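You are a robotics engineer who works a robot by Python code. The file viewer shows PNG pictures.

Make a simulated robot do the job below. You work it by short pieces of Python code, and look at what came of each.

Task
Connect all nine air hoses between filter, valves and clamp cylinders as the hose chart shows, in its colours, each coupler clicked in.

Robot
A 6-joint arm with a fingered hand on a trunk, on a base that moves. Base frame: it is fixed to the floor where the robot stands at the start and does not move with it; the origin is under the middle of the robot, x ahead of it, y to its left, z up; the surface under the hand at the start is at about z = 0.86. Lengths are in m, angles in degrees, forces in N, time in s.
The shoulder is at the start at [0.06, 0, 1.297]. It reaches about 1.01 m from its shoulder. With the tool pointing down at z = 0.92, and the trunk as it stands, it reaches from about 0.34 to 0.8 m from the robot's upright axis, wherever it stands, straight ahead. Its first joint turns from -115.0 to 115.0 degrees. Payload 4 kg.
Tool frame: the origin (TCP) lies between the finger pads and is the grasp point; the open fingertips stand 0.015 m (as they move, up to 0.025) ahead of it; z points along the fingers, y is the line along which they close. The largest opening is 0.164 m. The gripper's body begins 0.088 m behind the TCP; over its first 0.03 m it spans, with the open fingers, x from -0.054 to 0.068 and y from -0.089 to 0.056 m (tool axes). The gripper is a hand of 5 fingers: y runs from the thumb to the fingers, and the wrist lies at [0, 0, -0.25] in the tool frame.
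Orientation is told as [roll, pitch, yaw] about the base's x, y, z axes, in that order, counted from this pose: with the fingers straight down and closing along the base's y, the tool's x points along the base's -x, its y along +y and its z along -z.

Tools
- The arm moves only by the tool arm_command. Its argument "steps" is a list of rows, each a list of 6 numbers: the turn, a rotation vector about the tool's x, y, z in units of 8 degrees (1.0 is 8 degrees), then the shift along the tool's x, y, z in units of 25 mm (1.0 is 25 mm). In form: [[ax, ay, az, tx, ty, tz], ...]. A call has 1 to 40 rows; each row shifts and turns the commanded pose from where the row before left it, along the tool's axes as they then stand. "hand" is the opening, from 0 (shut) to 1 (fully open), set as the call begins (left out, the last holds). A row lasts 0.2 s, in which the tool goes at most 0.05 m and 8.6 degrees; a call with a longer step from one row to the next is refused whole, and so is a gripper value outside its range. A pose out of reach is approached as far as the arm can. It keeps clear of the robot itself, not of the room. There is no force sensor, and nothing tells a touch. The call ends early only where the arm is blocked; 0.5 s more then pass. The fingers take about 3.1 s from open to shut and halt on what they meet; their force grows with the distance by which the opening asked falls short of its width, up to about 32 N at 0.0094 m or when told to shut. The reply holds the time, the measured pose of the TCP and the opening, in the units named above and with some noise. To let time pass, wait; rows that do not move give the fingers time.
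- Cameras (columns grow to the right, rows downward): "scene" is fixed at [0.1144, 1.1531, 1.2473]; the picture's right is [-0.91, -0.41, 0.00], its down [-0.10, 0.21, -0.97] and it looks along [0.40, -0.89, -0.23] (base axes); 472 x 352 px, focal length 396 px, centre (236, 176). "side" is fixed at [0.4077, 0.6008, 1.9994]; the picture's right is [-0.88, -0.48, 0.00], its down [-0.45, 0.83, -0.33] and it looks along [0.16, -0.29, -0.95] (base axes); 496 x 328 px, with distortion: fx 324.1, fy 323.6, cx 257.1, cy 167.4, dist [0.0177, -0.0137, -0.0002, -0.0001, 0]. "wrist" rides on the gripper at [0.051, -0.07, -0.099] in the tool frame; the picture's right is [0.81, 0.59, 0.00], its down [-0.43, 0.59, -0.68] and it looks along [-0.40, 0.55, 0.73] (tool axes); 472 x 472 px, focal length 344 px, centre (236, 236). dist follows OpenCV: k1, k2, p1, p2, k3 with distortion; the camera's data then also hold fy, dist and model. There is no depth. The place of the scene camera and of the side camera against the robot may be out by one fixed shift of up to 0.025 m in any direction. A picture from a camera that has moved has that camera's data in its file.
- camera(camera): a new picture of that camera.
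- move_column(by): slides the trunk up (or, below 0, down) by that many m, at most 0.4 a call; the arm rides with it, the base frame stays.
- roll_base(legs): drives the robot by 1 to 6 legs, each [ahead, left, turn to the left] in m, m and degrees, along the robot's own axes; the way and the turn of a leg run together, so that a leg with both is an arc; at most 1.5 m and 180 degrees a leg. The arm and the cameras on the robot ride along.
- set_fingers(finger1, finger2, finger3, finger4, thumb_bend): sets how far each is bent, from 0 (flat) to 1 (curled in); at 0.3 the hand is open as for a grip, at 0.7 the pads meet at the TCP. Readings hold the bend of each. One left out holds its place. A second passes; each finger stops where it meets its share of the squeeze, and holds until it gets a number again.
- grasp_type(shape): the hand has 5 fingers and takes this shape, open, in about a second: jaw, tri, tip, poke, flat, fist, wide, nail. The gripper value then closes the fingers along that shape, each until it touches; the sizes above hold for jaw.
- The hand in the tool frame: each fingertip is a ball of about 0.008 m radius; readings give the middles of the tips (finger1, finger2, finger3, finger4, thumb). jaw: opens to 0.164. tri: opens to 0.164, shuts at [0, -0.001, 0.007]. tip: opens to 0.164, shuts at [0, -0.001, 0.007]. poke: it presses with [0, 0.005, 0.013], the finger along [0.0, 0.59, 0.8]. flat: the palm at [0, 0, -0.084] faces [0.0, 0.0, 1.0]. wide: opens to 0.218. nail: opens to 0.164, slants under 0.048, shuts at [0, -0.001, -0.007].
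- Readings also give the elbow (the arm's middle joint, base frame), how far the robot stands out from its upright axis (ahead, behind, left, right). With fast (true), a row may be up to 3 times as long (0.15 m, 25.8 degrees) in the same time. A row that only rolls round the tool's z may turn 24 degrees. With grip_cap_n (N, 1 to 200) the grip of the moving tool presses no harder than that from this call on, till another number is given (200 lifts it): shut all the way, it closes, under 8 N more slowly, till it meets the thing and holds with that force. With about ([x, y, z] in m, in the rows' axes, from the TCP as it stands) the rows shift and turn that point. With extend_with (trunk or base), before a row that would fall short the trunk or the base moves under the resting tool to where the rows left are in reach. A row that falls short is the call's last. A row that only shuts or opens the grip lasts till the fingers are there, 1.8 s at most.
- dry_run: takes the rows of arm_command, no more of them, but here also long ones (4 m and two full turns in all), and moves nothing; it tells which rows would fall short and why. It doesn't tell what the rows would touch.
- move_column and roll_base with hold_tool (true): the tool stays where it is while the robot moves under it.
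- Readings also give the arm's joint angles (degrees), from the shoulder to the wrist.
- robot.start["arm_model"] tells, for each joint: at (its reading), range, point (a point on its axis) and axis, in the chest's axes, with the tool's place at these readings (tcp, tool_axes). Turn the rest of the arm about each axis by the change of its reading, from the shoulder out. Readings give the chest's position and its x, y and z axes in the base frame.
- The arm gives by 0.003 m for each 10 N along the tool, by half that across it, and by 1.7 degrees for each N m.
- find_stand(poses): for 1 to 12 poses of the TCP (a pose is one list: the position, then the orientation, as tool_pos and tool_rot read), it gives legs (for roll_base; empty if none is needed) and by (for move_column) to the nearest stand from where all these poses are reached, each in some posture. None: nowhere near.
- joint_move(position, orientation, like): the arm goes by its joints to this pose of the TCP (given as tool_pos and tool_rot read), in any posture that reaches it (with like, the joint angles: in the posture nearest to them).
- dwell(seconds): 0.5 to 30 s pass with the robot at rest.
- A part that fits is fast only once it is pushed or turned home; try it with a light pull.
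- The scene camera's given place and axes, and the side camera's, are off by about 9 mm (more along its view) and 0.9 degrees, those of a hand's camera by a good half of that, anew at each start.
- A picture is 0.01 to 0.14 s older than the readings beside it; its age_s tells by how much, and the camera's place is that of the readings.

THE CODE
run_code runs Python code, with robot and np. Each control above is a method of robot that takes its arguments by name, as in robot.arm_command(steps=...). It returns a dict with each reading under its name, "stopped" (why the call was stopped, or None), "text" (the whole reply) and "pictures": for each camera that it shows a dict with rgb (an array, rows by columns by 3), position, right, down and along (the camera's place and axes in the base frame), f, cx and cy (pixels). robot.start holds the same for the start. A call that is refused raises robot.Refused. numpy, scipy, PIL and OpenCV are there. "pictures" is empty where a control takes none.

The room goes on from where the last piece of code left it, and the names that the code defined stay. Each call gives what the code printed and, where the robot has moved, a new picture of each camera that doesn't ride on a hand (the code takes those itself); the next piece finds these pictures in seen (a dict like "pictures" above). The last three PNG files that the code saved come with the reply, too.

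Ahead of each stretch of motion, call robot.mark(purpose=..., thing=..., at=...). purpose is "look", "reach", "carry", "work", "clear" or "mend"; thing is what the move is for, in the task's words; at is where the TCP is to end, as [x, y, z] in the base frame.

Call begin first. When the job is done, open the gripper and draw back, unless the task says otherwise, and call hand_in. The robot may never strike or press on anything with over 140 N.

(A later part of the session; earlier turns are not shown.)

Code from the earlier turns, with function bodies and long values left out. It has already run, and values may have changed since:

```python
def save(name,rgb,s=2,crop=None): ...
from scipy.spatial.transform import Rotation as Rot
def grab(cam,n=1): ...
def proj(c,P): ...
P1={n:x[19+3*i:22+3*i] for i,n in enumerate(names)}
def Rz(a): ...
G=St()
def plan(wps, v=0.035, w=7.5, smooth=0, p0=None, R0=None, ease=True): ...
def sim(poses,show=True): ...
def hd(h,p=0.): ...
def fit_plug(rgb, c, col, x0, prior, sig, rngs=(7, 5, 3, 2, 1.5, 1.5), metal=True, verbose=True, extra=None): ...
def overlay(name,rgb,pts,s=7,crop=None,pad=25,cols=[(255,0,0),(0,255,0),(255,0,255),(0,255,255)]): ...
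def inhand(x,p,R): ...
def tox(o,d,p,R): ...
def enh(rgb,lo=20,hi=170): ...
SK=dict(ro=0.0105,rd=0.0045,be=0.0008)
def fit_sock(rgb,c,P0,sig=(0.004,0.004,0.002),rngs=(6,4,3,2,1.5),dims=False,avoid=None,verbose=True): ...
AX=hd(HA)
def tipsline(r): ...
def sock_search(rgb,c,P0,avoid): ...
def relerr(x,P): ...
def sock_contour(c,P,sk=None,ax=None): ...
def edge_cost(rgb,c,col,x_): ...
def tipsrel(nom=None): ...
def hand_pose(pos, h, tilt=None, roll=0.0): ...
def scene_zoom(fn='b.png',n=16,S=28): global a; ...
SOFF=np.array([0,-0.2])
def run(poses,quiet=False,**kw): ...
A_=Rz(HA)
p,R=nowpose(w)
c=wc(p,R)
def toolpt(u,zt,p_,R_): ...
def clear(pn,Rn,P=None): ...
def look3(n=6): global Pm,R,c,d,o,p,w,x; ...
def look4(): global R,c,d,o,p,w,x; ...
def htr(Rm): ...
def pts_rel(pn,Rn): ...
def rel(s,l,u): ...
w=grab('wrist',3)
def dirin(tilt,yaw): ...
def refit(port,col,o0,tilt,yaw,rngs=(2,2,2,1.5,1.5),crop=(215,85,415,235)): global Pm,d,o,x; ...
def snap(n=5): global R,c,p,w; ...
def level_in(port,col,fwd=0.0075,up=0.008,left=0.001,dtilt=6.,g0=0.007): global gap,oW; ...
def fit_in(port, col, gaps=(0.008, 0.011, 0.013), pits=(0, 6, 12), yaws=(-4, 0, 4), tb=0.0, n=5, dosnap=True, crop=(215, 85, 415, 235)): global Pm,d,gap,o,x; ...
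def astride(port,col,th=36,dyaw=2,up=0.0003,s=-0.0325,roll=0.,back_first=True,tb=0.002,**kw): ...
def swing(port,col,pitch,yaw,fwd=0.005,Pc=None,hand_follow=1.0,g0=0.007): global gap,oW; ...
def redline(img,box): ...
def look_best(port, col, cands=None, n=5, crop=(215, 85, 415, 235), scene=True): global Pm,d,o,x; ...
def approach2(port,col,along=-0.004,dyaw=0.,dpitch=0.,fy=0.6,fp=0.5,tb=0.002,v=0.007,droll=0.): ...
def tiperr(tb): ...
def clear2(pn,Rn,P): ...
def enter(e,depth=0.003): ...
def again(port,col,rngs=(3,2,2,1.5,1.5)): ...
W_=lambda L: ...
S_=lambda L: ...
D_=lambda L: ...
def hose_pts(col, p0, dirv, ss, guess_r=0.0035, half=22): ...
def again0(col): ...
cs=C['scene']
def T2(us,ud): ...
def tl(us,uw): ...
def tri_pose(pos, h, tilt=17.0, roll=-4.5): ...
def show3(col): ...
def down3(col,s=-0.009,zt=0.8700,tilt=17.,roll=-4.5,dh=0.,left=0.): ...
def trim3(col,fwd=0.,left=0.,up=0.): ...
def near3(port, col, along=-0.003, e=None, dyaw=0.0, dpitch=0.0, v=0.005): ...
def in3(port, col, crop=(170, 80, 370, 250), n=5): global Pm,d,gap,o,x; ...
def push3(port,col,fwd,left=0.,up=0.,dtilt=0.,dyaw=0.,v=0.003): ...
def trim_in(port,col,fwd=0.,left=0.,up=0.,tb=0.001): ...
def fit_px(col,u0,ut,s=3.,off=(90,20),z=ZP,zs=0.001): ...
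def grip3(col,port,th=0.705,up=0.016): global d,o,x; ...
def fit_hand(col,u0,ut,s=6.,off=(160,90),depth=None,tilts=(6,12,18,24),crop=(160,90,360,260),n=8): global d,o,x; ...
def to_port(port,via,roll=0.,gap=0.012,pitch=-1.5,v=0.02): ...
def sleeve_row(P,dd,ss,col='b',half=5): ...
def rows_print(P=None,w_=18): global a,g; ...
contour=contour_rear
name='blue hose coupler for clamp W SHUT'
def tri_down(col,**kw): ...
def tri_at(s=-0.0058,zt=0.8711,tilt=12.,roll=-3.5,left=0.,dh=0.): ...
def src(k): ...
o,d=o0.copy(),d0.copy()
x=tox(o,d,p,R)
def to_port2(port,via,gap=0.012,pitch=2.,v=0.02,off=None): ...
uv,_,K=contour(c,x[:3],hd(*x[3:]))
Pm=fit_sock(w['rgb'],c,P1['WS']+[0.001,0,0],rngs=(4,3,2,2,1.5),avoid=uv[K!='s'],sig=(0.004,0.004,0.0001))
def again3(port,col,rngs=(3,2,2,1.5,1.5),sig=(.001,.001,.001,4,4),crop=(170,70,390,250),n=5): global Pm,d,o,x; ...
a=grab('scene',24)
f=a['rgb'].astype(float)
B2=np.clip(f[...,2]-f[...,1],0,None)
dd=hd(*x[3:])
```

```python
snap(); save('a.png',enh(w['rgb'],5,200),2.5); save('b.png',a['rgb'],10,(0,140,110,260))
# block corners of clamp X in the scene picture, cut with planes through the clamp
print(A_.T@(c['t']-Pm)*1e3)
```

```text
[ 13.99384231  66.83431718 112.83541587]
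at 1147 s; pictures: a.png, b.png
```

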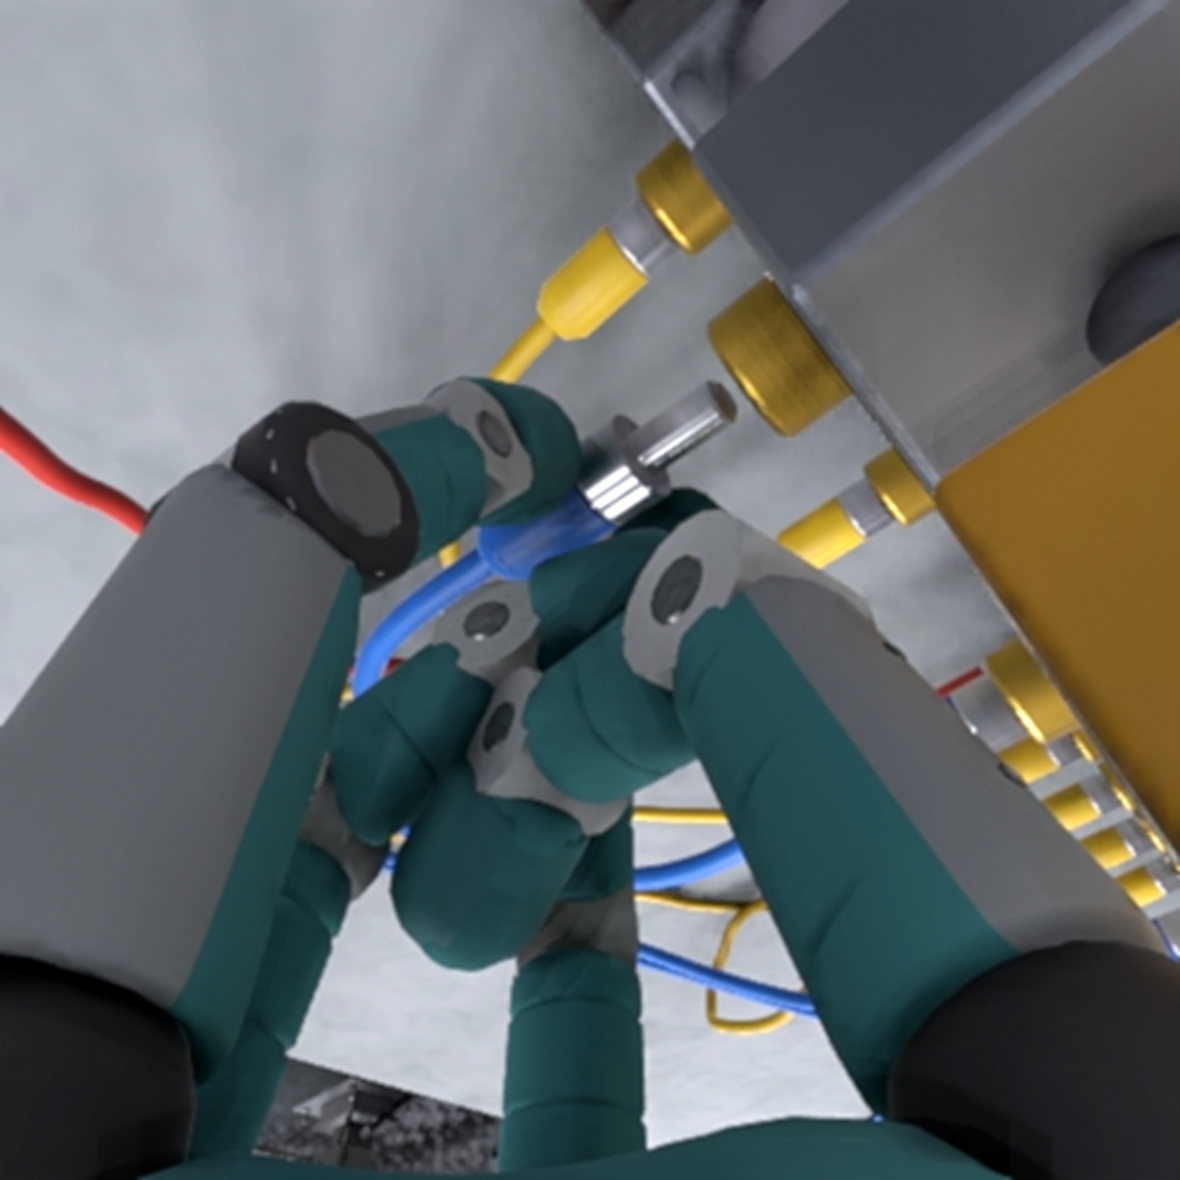

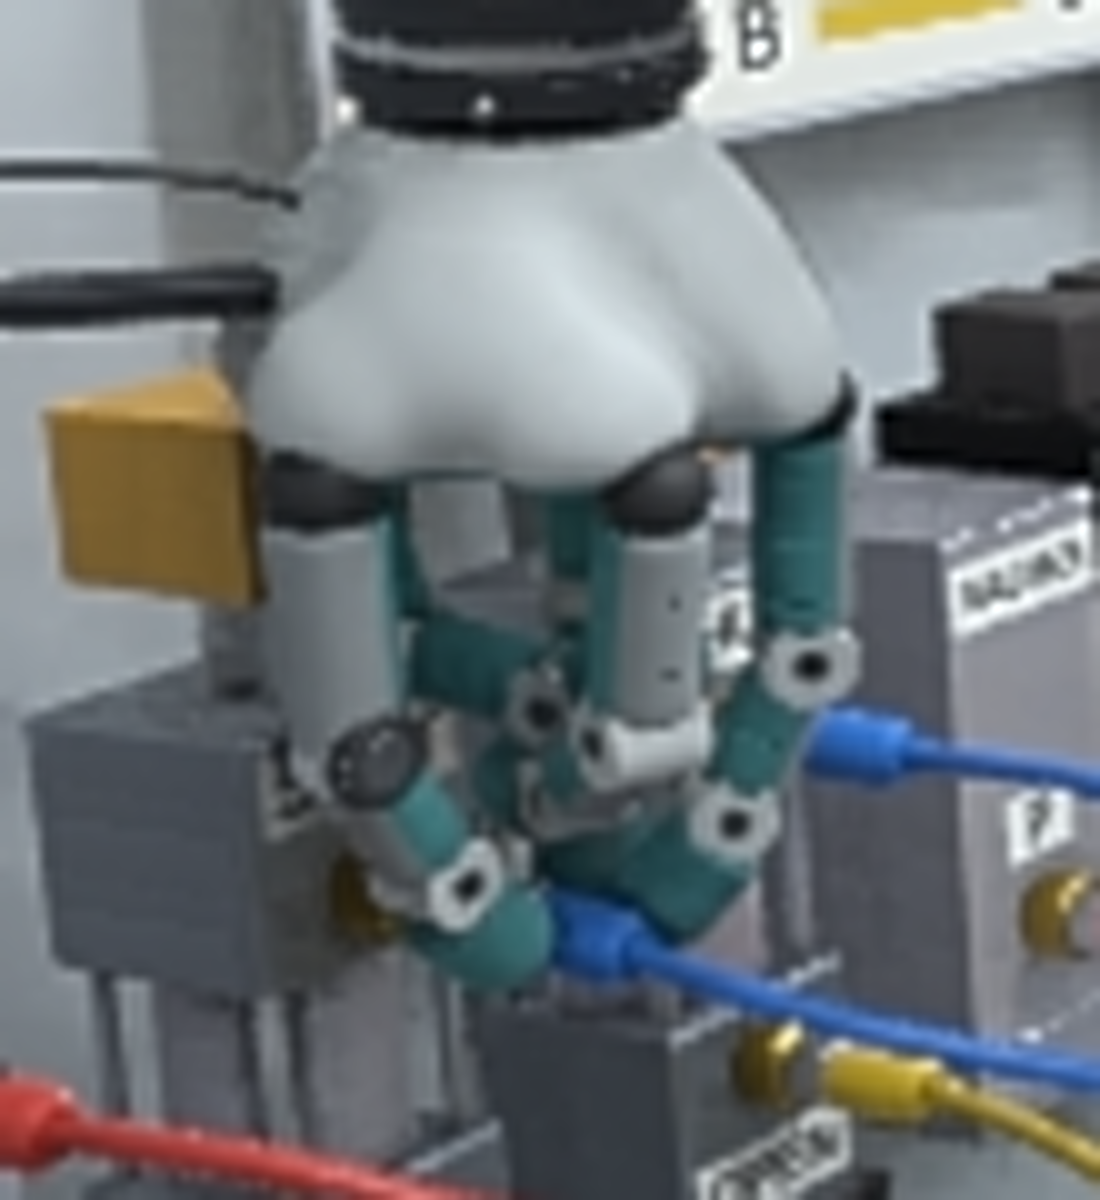

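```python
dd=hd(*x[3:]); q=x[:3]+0.0245*dd; lf=np.cross([0,0,1.],AX)
dR=Rz(-1.5)@Rot.from_rotvec(-lf*np.radians(3.5)).as_matrix()@Rot.from_rotvec(dd*np.radians(5)).as_matrix()
pn=G.p+(dR-np.eye(3))@(p-q)+A_@np.array([-0.0003,-0.0005,0.])
r=run(plan([(pn,dR@G.R)],v=0.004,w=2.5,smooth=0.6)); tipsline(r); again3('WS','b',crop=(180,80,380,250)); z_=scene_zoom(); e=tiperr(0.); clear2(p,R,Pm)
```

```text
t 1148.6 stopped None pos [0.7259, 0.6233, 0.9924] err mm [ 4.4 -2.4 -1.5] deg [ 0.  -0.1  0.1] q [-23.1, 56.8, 0.0, 46.7, -0.5, 67.4, 113.6]
t 1148.6 bend [1.0, 0.65, 0.65, 0.84, 0.7] f2 [ 7.8 11.5  8.5] f3 [-8.3 13.   9.1] th [  0.  -13.3   7.9] f3-th 27.6
fit [0.732  0.6249 0.98  ] [5.1 9.4] {'s': (3, -0.01), 'f': (9, 0.08), 'h': (3, -0.09), 'c': (13, 0.12), 'n': (19, 0.26), 'e': (10, -0.28), 't': (3, -0.33)} sd [0.09 0.21 0.4  0.39 0.51]
inhand [ 4.7  0.2 13.3] tilt -0.6 yaw 5.6 cost 89.3 tips [[2.1, -11.8, 4.3], [-14.1, -11.7, 3.8], [-3.3, 13.6, 6.0]]
sock [0.7604 0.6286 0.9848] d [ 0.2  0.2 -0. ] {'o': (12, 0.05), 'r': (5, -0.63), 'd': (12, 0.31)} sd [0.02 0.07 0.13]
tip-sock along,left,up mm [-5.  -1.1 -1. ] yaw -0.4 pitch 9.4
vs map [-0.1  0.4 -0. ]
a.png crop (180, 80, 380, 250) s 6
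tip err with tb [-4.4 -1.1 -0.9]
   f1 base [ -6.   5. 101.]   f2 base [-26. -45.  97.]   f2 pip [-11. -56.  50.]   cam [  7.  60. 117.]   mid [-37.   1.   0.]
at 1149 s; pictures: scene, side, a.png, b.png
```

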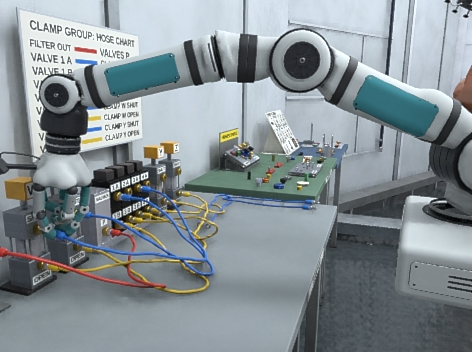

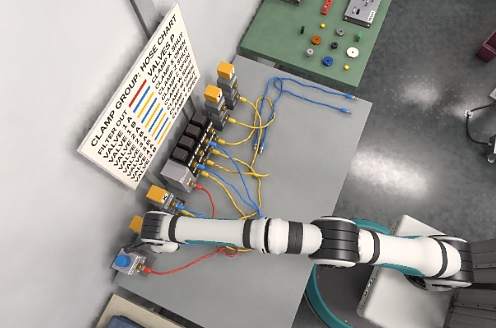

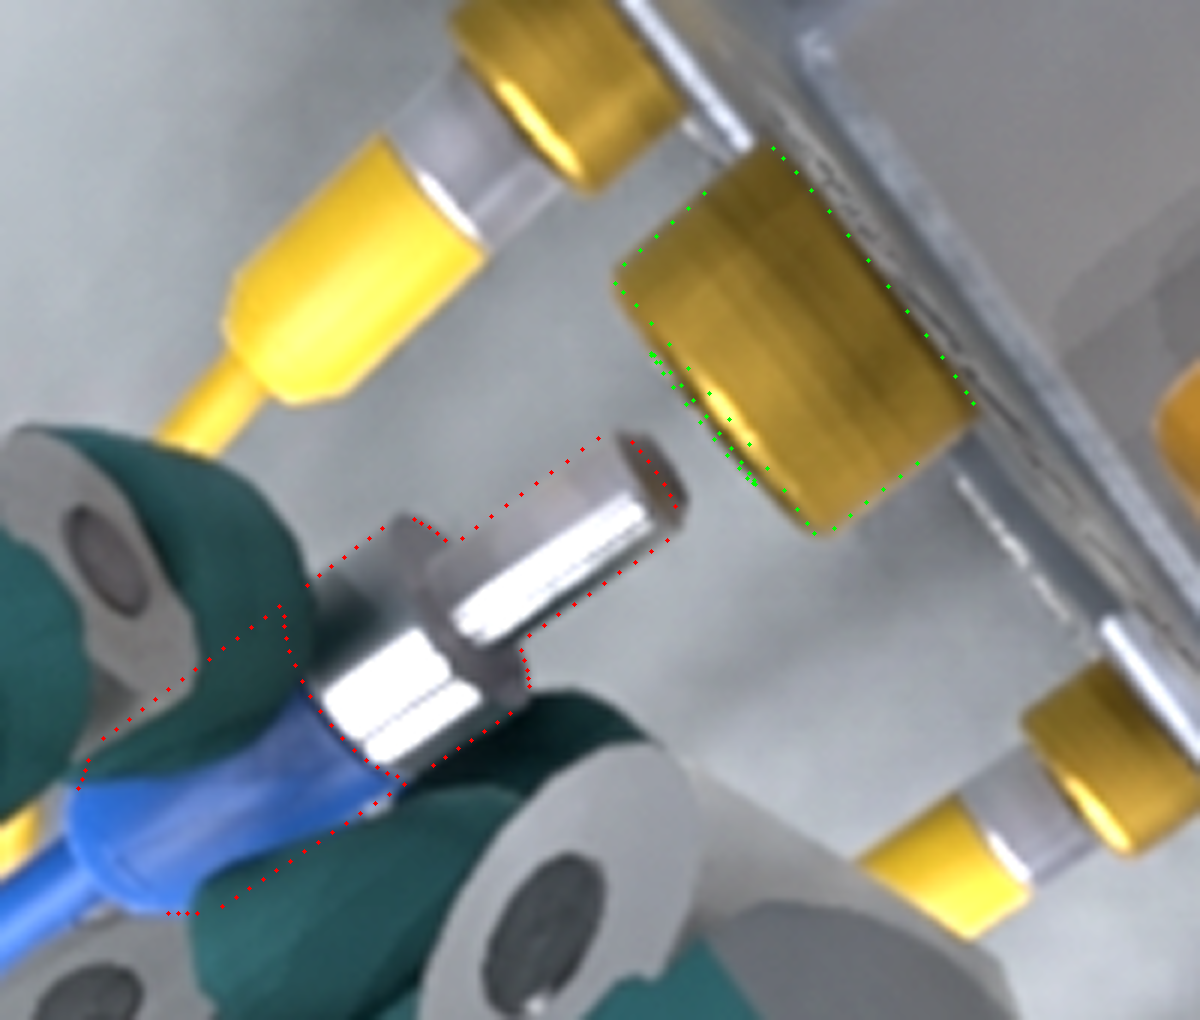

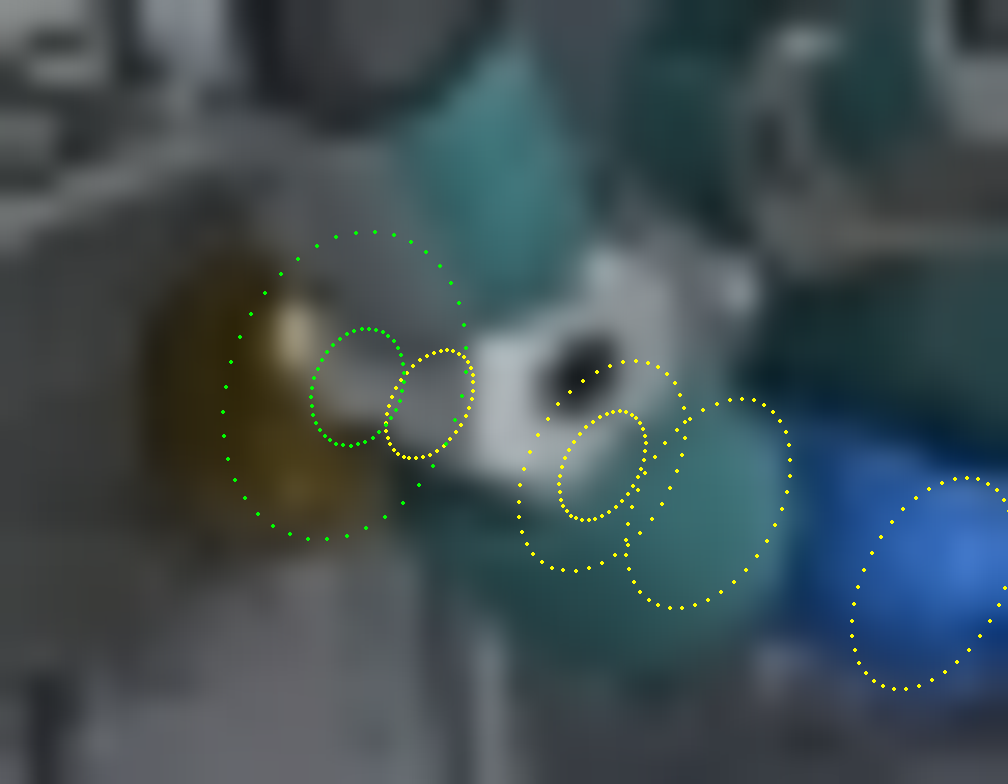

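```python
robot.mark(purpose='work',thing=name,at=[float(v) for v in G.p+AX*0.02])
p1=G.p+A_@np.array([0.002,0.0004,0.0004]); p2=G.p+A_@np.array([0.0068,0.0004,0.0005]); p3=G.p+A_@np.array([0.0095,0.0004,0.002])
r=run(plan([(p1,G.R),(p2,G.R),(p3,G.R)],v=0.002,smooth=0.3)); tipsline(r); in3('WS','b'); clear2(p,R,Pm)
```

```text
t 1150.1 stopped None pos [0.7333, 0.6255, 0.9952] err mm [ 2.4 -1.5 -0.7] deg [0.  0.  0.1] q [-22.9, 59.5, 0.0, 41.5, -0.5, 70.0, 113.3]
t 1150.1 bend [1.0, 0.66, 0.64, 0.84, 0.7] f2 [ 6.9 11.9  8.5] f3 [-9.1 12.  10.3] th [  0.  -13.3   7.9] f3-th 27.0
IN WS gap 10.8 yaw -0.1 pitch 10.1 axis at mouth [0.5 1.7] inhand [ 3.4 -0.1 13.3] tilt -1.4 yaw 5.8 tips [[2.3, -12.5, 4.3], [-13.6, -10.9, 2.9], [-2.0, 13.2, 6.0]]
sock in tool [23.3 -1.6 14.5] lag [-2.5  1.5  0.6] hand [0.1 8.5 3.2] cmd [-0.   8.3  3. ]
a.png crop (170, 80, 370, 250) s 6
   f1 base [  4.   6. 105.]   f2 base [-16. -44. 101.]   f2 pip [ -1. -55.  53.]   cam [ 16.  61. 120.]   mid [-27.   2.   4.]
at 1150 s; pictures: scene, side, a.png
```

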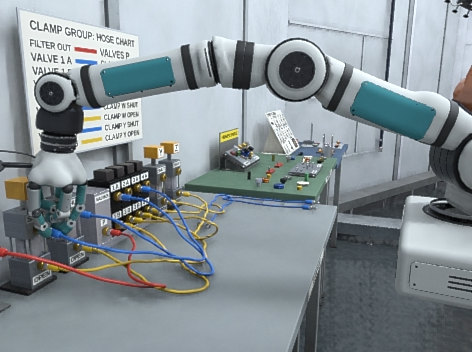

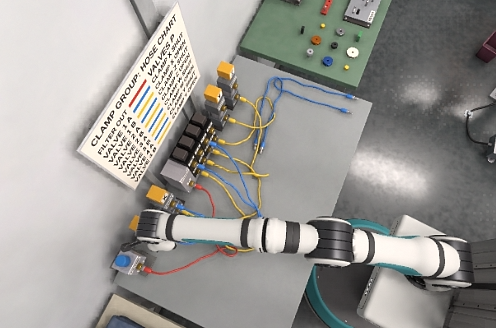

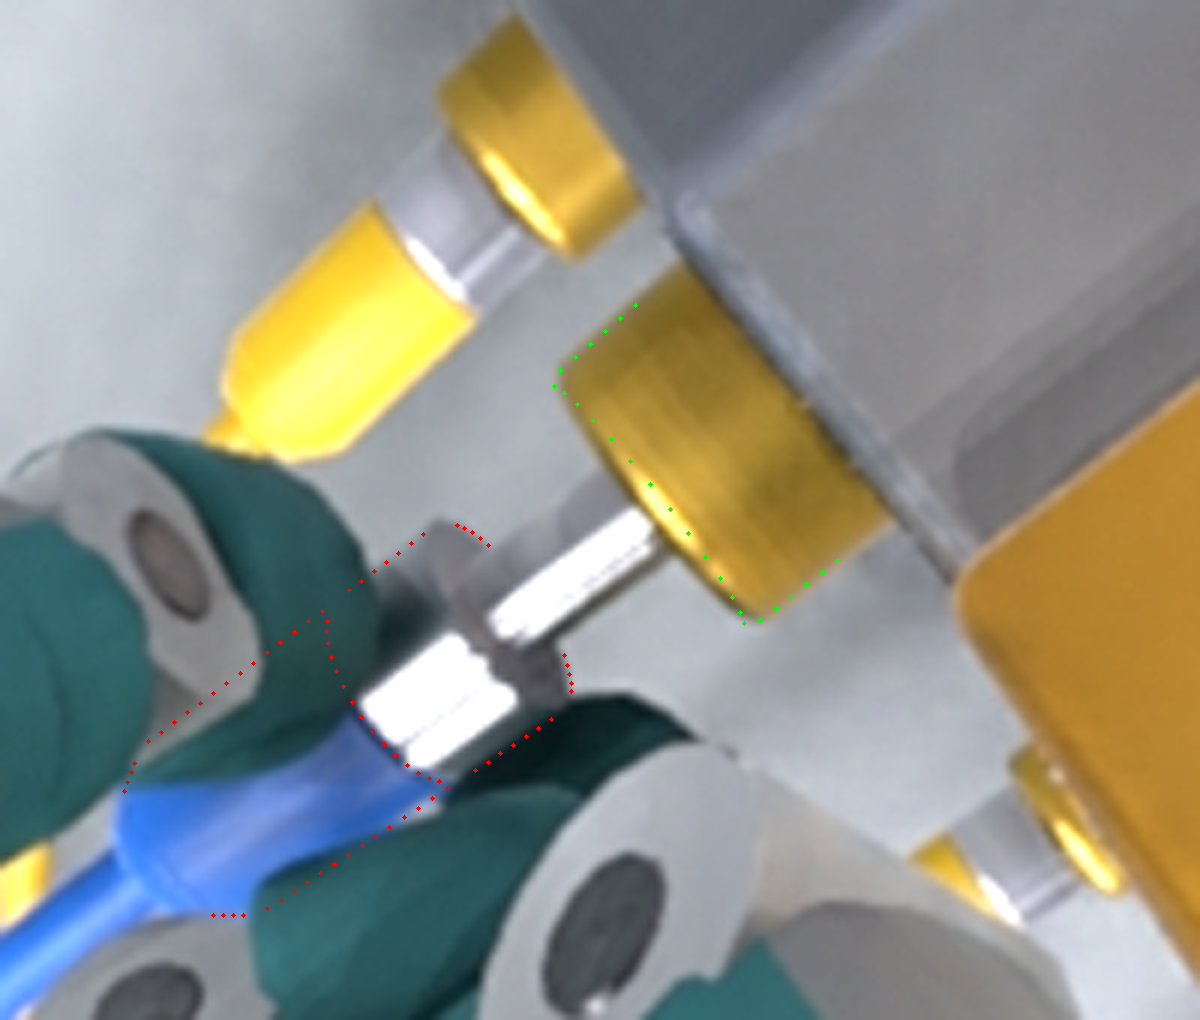

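```python
push3('WS','b',0.002,up=0.0022,dtilt=1.5,v=0.0015); clear2(p,R,Pm); z_=scene_zoom()
```

```text
t 1151.2 stopped None pos [0.7357, 0.6252, 0.9976] err mm [ 3.  -1.9 -0.5] deg [-0.1  0.1 -0.2] q [-23.1, 58.1, 0.0, 43.8, -1.1, 67.8, 114.0]
t 1151.2 bend [1.0, 0.67, 0.66, 0.84, 0.7] f2 [ 6.6 10.1  8.2] f3 [-9.1 11.   9.4] th [  0.5 -11.1   7. ] f3-th 24.2
IN WS gap 10.5 yaw -0.3 pitch 11.4 axis at mouth [-0.3  3.8] inhand [ 2.4  0.5 13. ] tilt -1.4 yaw 5.8 tips [[3.3, -10.2, 4.3], [-12.4, -9.5, 3.5], [-0.6, 11.5, 6.4]]
sock in tool [21.6 -1.6 16.3] lag [-2.3  1.1  1. ] hand [-0.2  9.8  3.1] cmd [0.1 9.8 3.2]
a.png crop (170, 80, 370, 250) s 6
   f1 base [  3.   6. 107.]   f2 base [-17. -44. 102.]   f2 pip [ -1. -55.  55.]   cam [ 15.  61. 122.]   mid [-26.   2.   5.]
at 1151 s; pictures: scene, side, a.png, b.png
```

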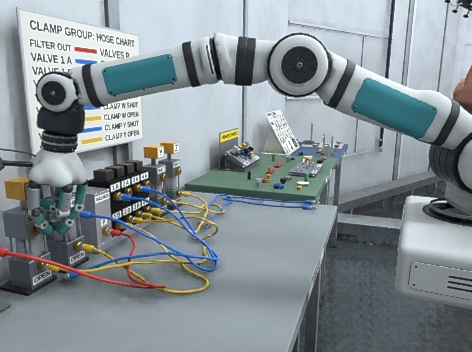

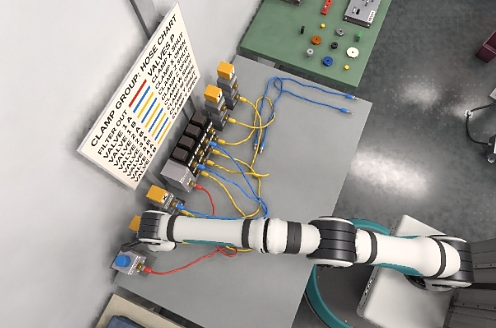

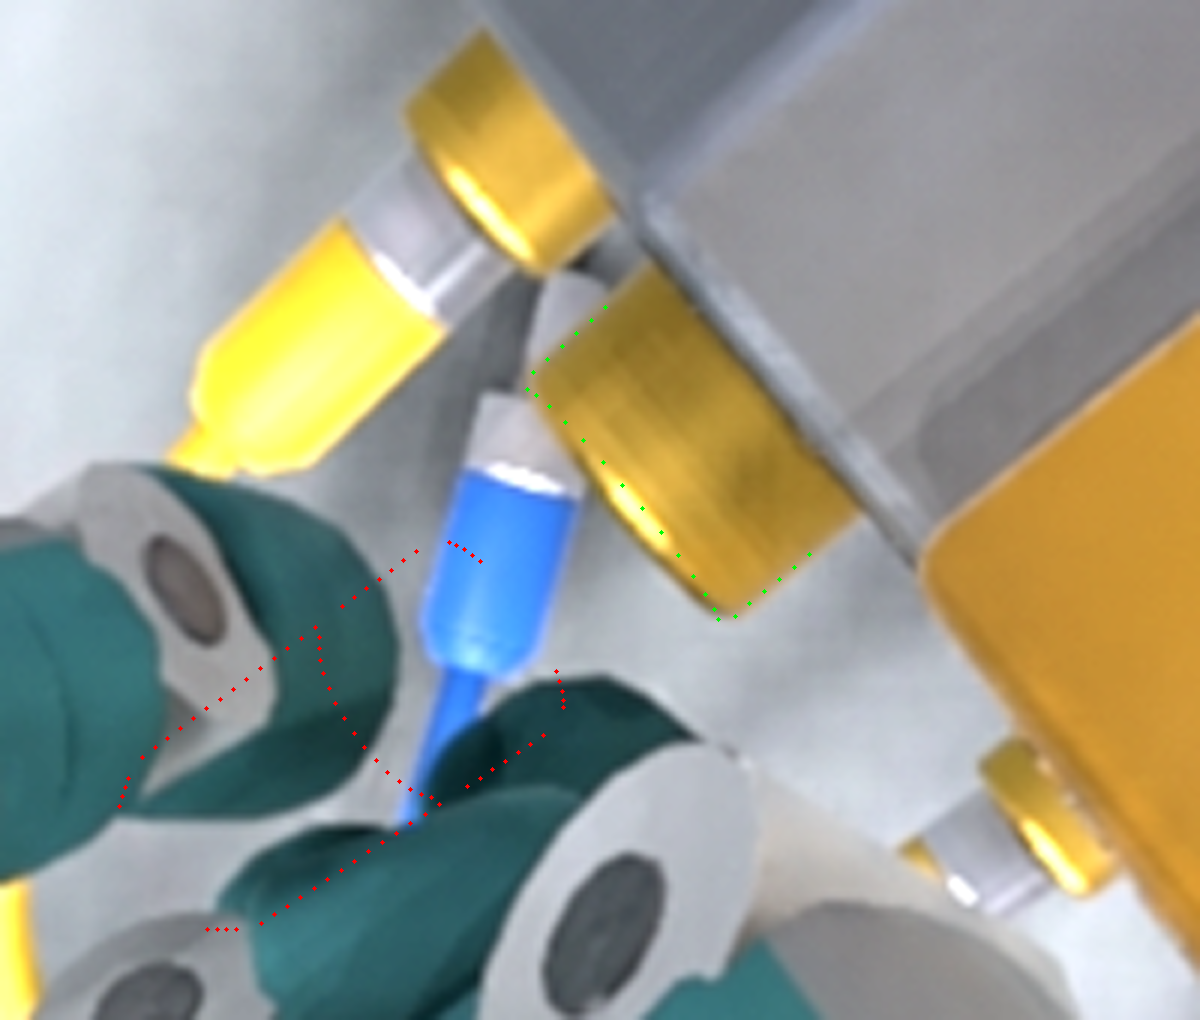

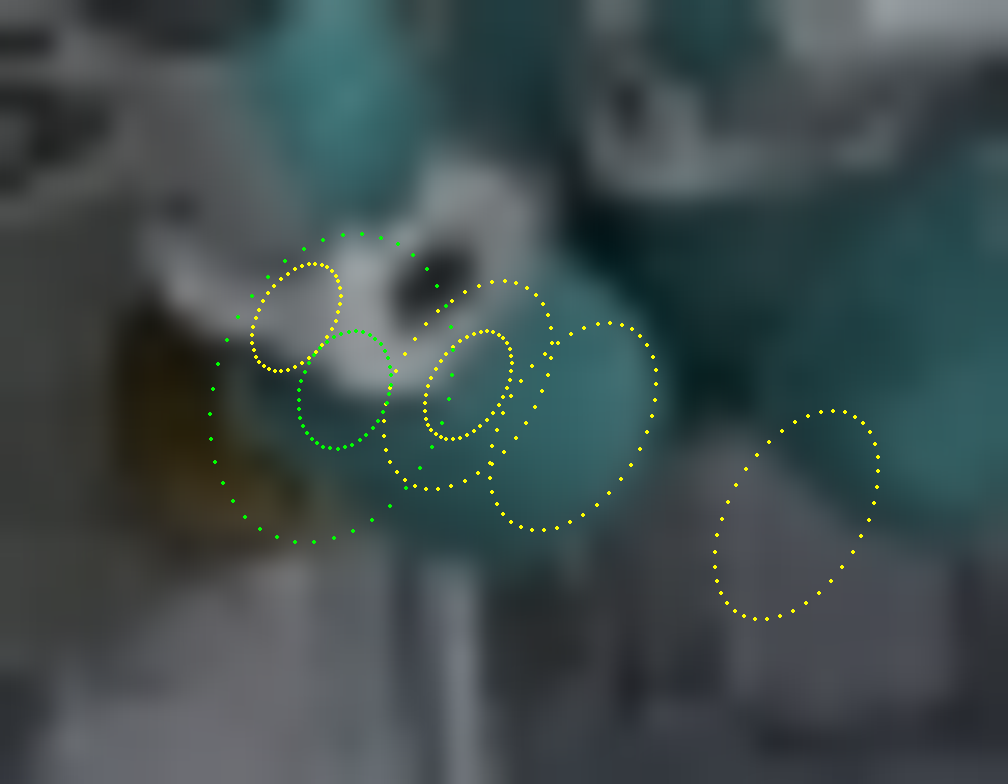

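```python
snap(); save('a.png',enh(w['rgb'],5,200),2.5); a=grab('scene',8); save('b.png',a['rgb'],7,(30,180,250,310)); b=grab('side',8); save('c.png',b['rgb'],8,(130,140,290,280))
xx=fit_px('b',(522,480),(575,280),s=6.,off=(170,80),zs=0.003); print(xx)
```

```text
fit [0.7449 0.5874 0.8718] [39.  -3.2] {'s': (28, -0.24), 'f': (15, -0.39), 'h': (0, None), 'c': (11, -0.2), 'n': (14, 0.02), 'e': (10, -0.14), 't': (7, 0.22)} sd [0.1  0.42 1.13 0.34 1.07]
[ 0.74491335  0.58736147  0.87179962 38.97255152 -3.16137598]
at 1151 s; pictures: a.png, b.png, c.png
```

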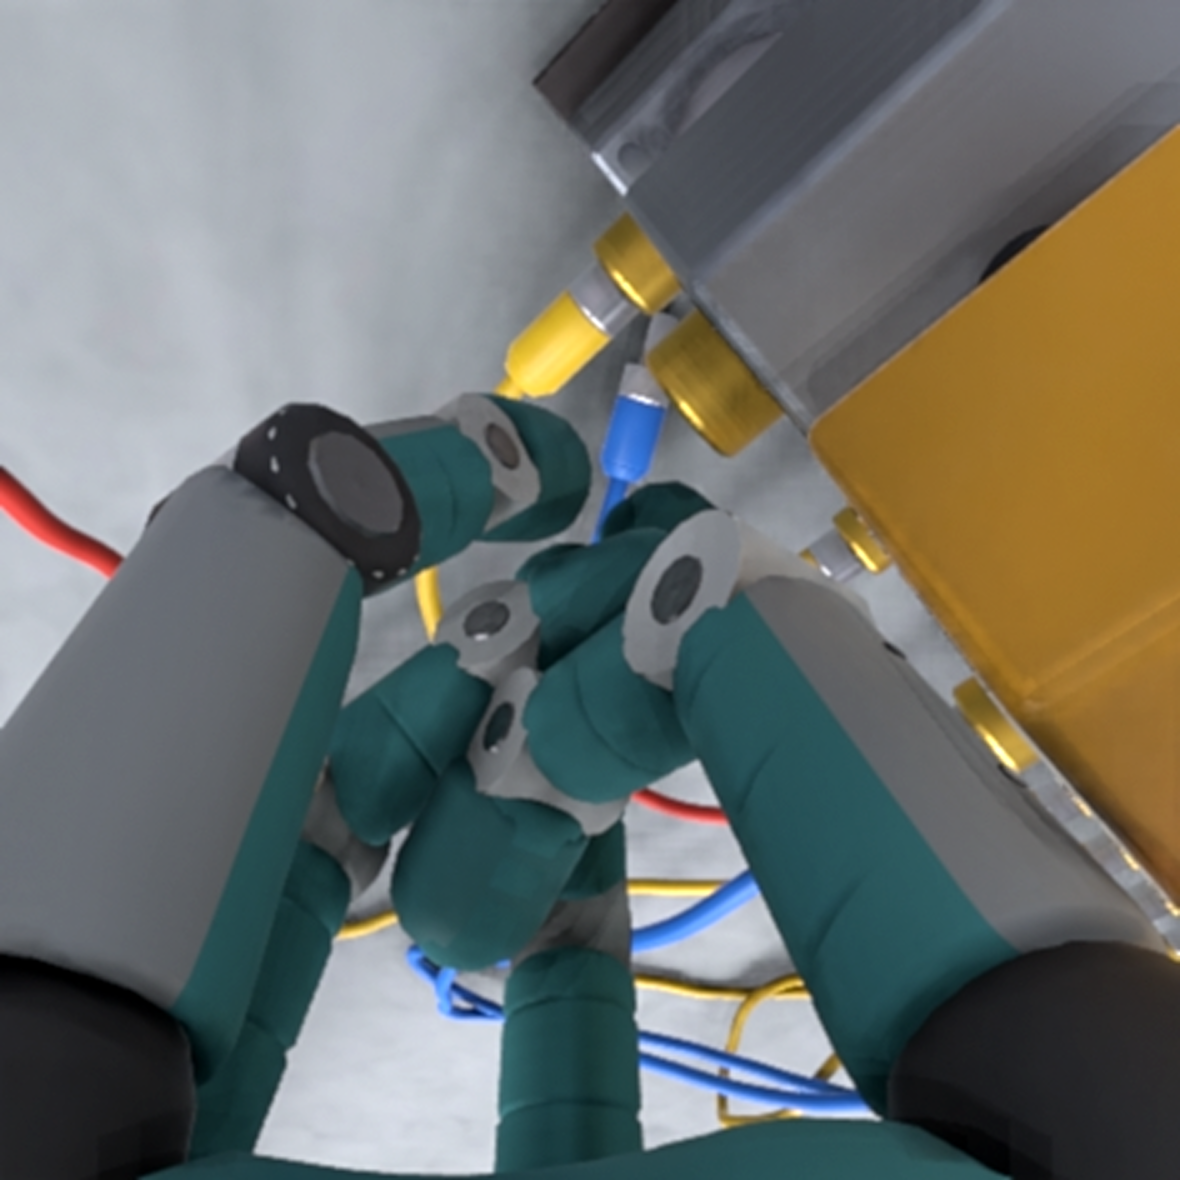

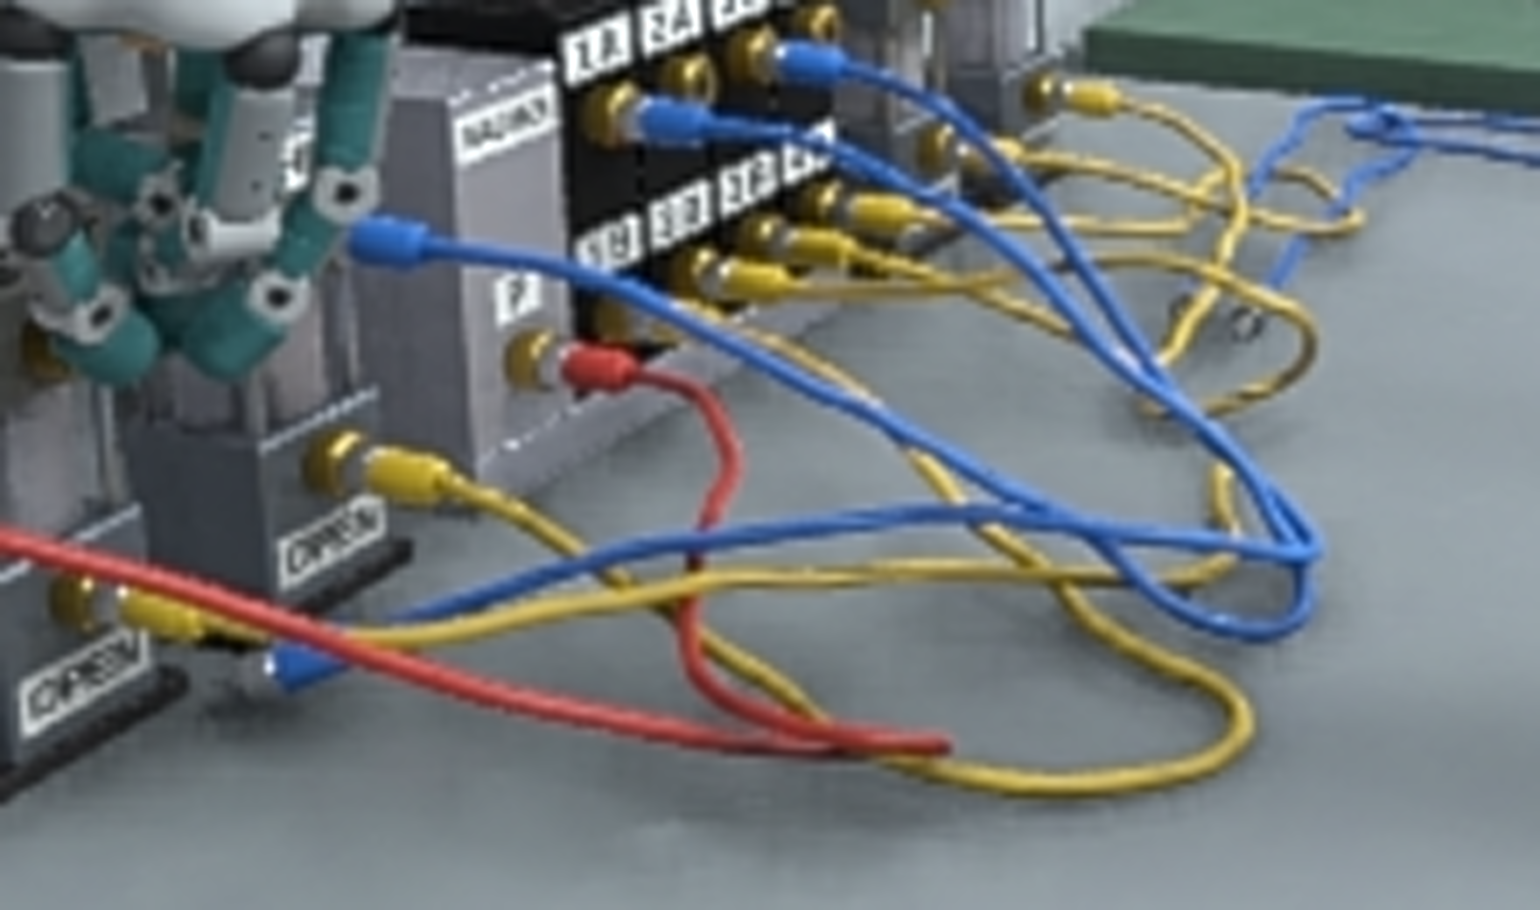

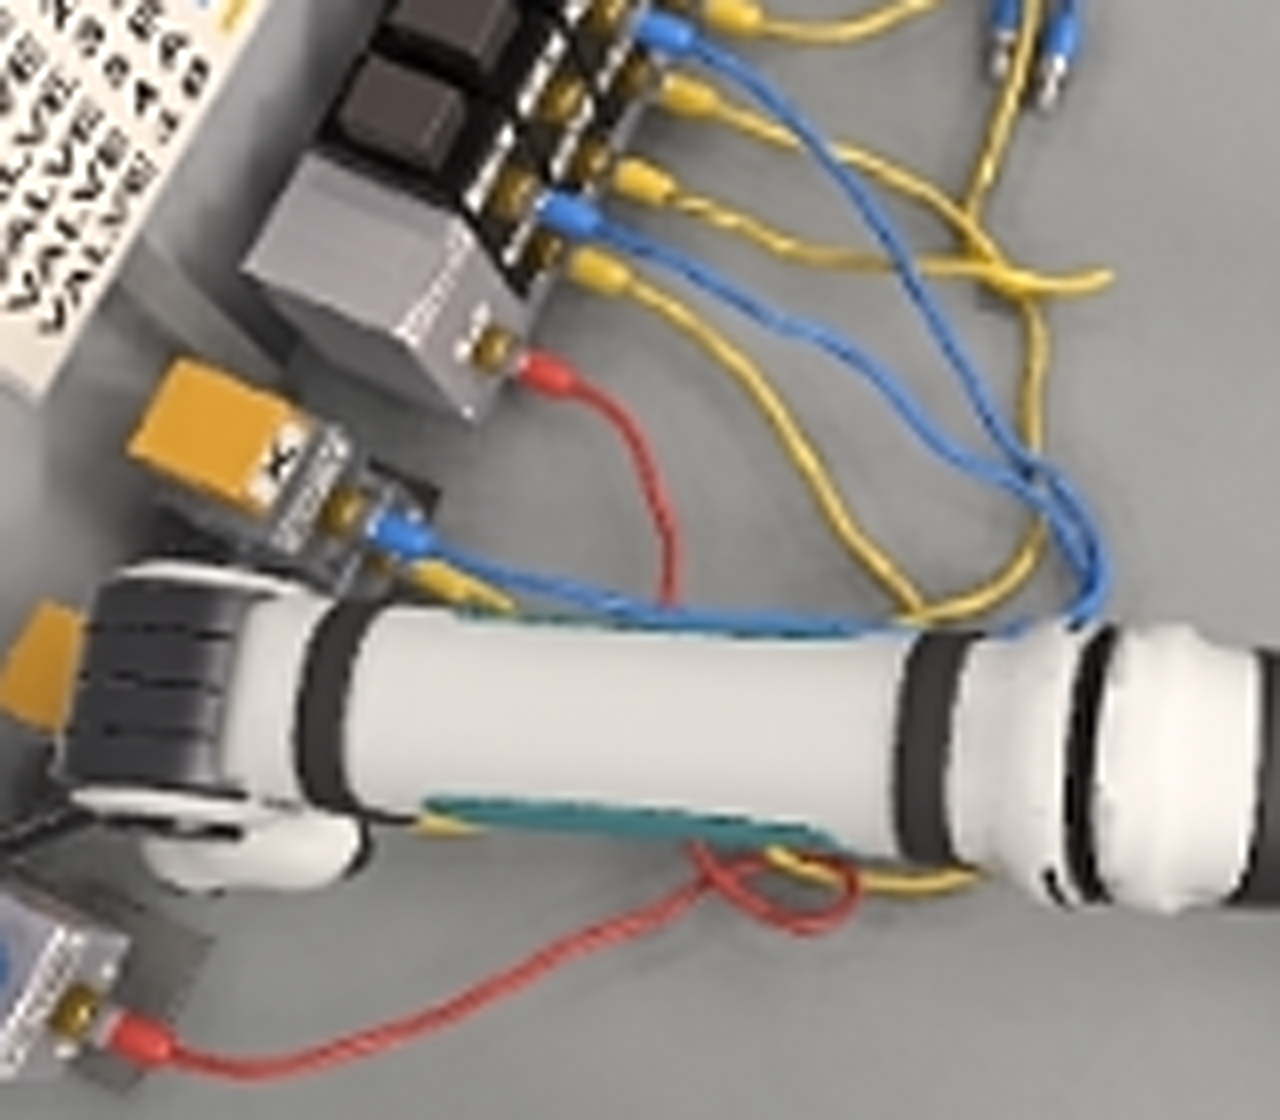

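```python
robot.mark(purpose='mend',thing=name,at=[0.665,0.535,0.91])
ps=plan([(G.p-AX*0.02+[0,0,0.003],G.R,0.012),hand_pose([0.675,0.56,0.99],25,22,0),hand_pose([0.668,0.548,0.975],35,25,0)],v=0.02,w=5,smooth=1); Q,e=sim(ps); r=run(ps,grip_cap_n=200)
r=robot.set_fingers(finger2=0.61,finger3=0.655,thumb_bend=0.655); G.last=r; tipsline(r)
snap(); save('a.png',enh(w['rgb'],5,220),2.5); a=grab('scene',8); save('b.png',a['rgb'],7,(30,180,250,310)); b=grab('side',8); save('c.png',b['rgb'],8,(130,140,290,280))
```

```text
rows 14 min [-24.  33.   0.  47.  -2.  32.  42.] max [-16.  56.   0.  92.  15.  66. 114.] end [-16.  33.   0.  92.  15.  32.  42.] err 0.0 maxstep 10.1
t 1154.6 stopped None pos [0.6704, 0.5447, 0.9823] err mm [ 2.4 -3.1 -0.4] deg [-0.2  0.  -0.1] q [-15.9, 33.3, 0.0, 91.9, 14.8, 31.7, 42.0]
t 1155.7 bend [1.0, 0.61, 0.65, 0.84, 0.65] f2 [15.5 21.   7.1] f3 [-10.6  13.7   5.8] th [  0.1 -15.6   4.1] f3-th 31.2
at 1156 s; pictures: scene, side, a.png, b.png, c.png
```

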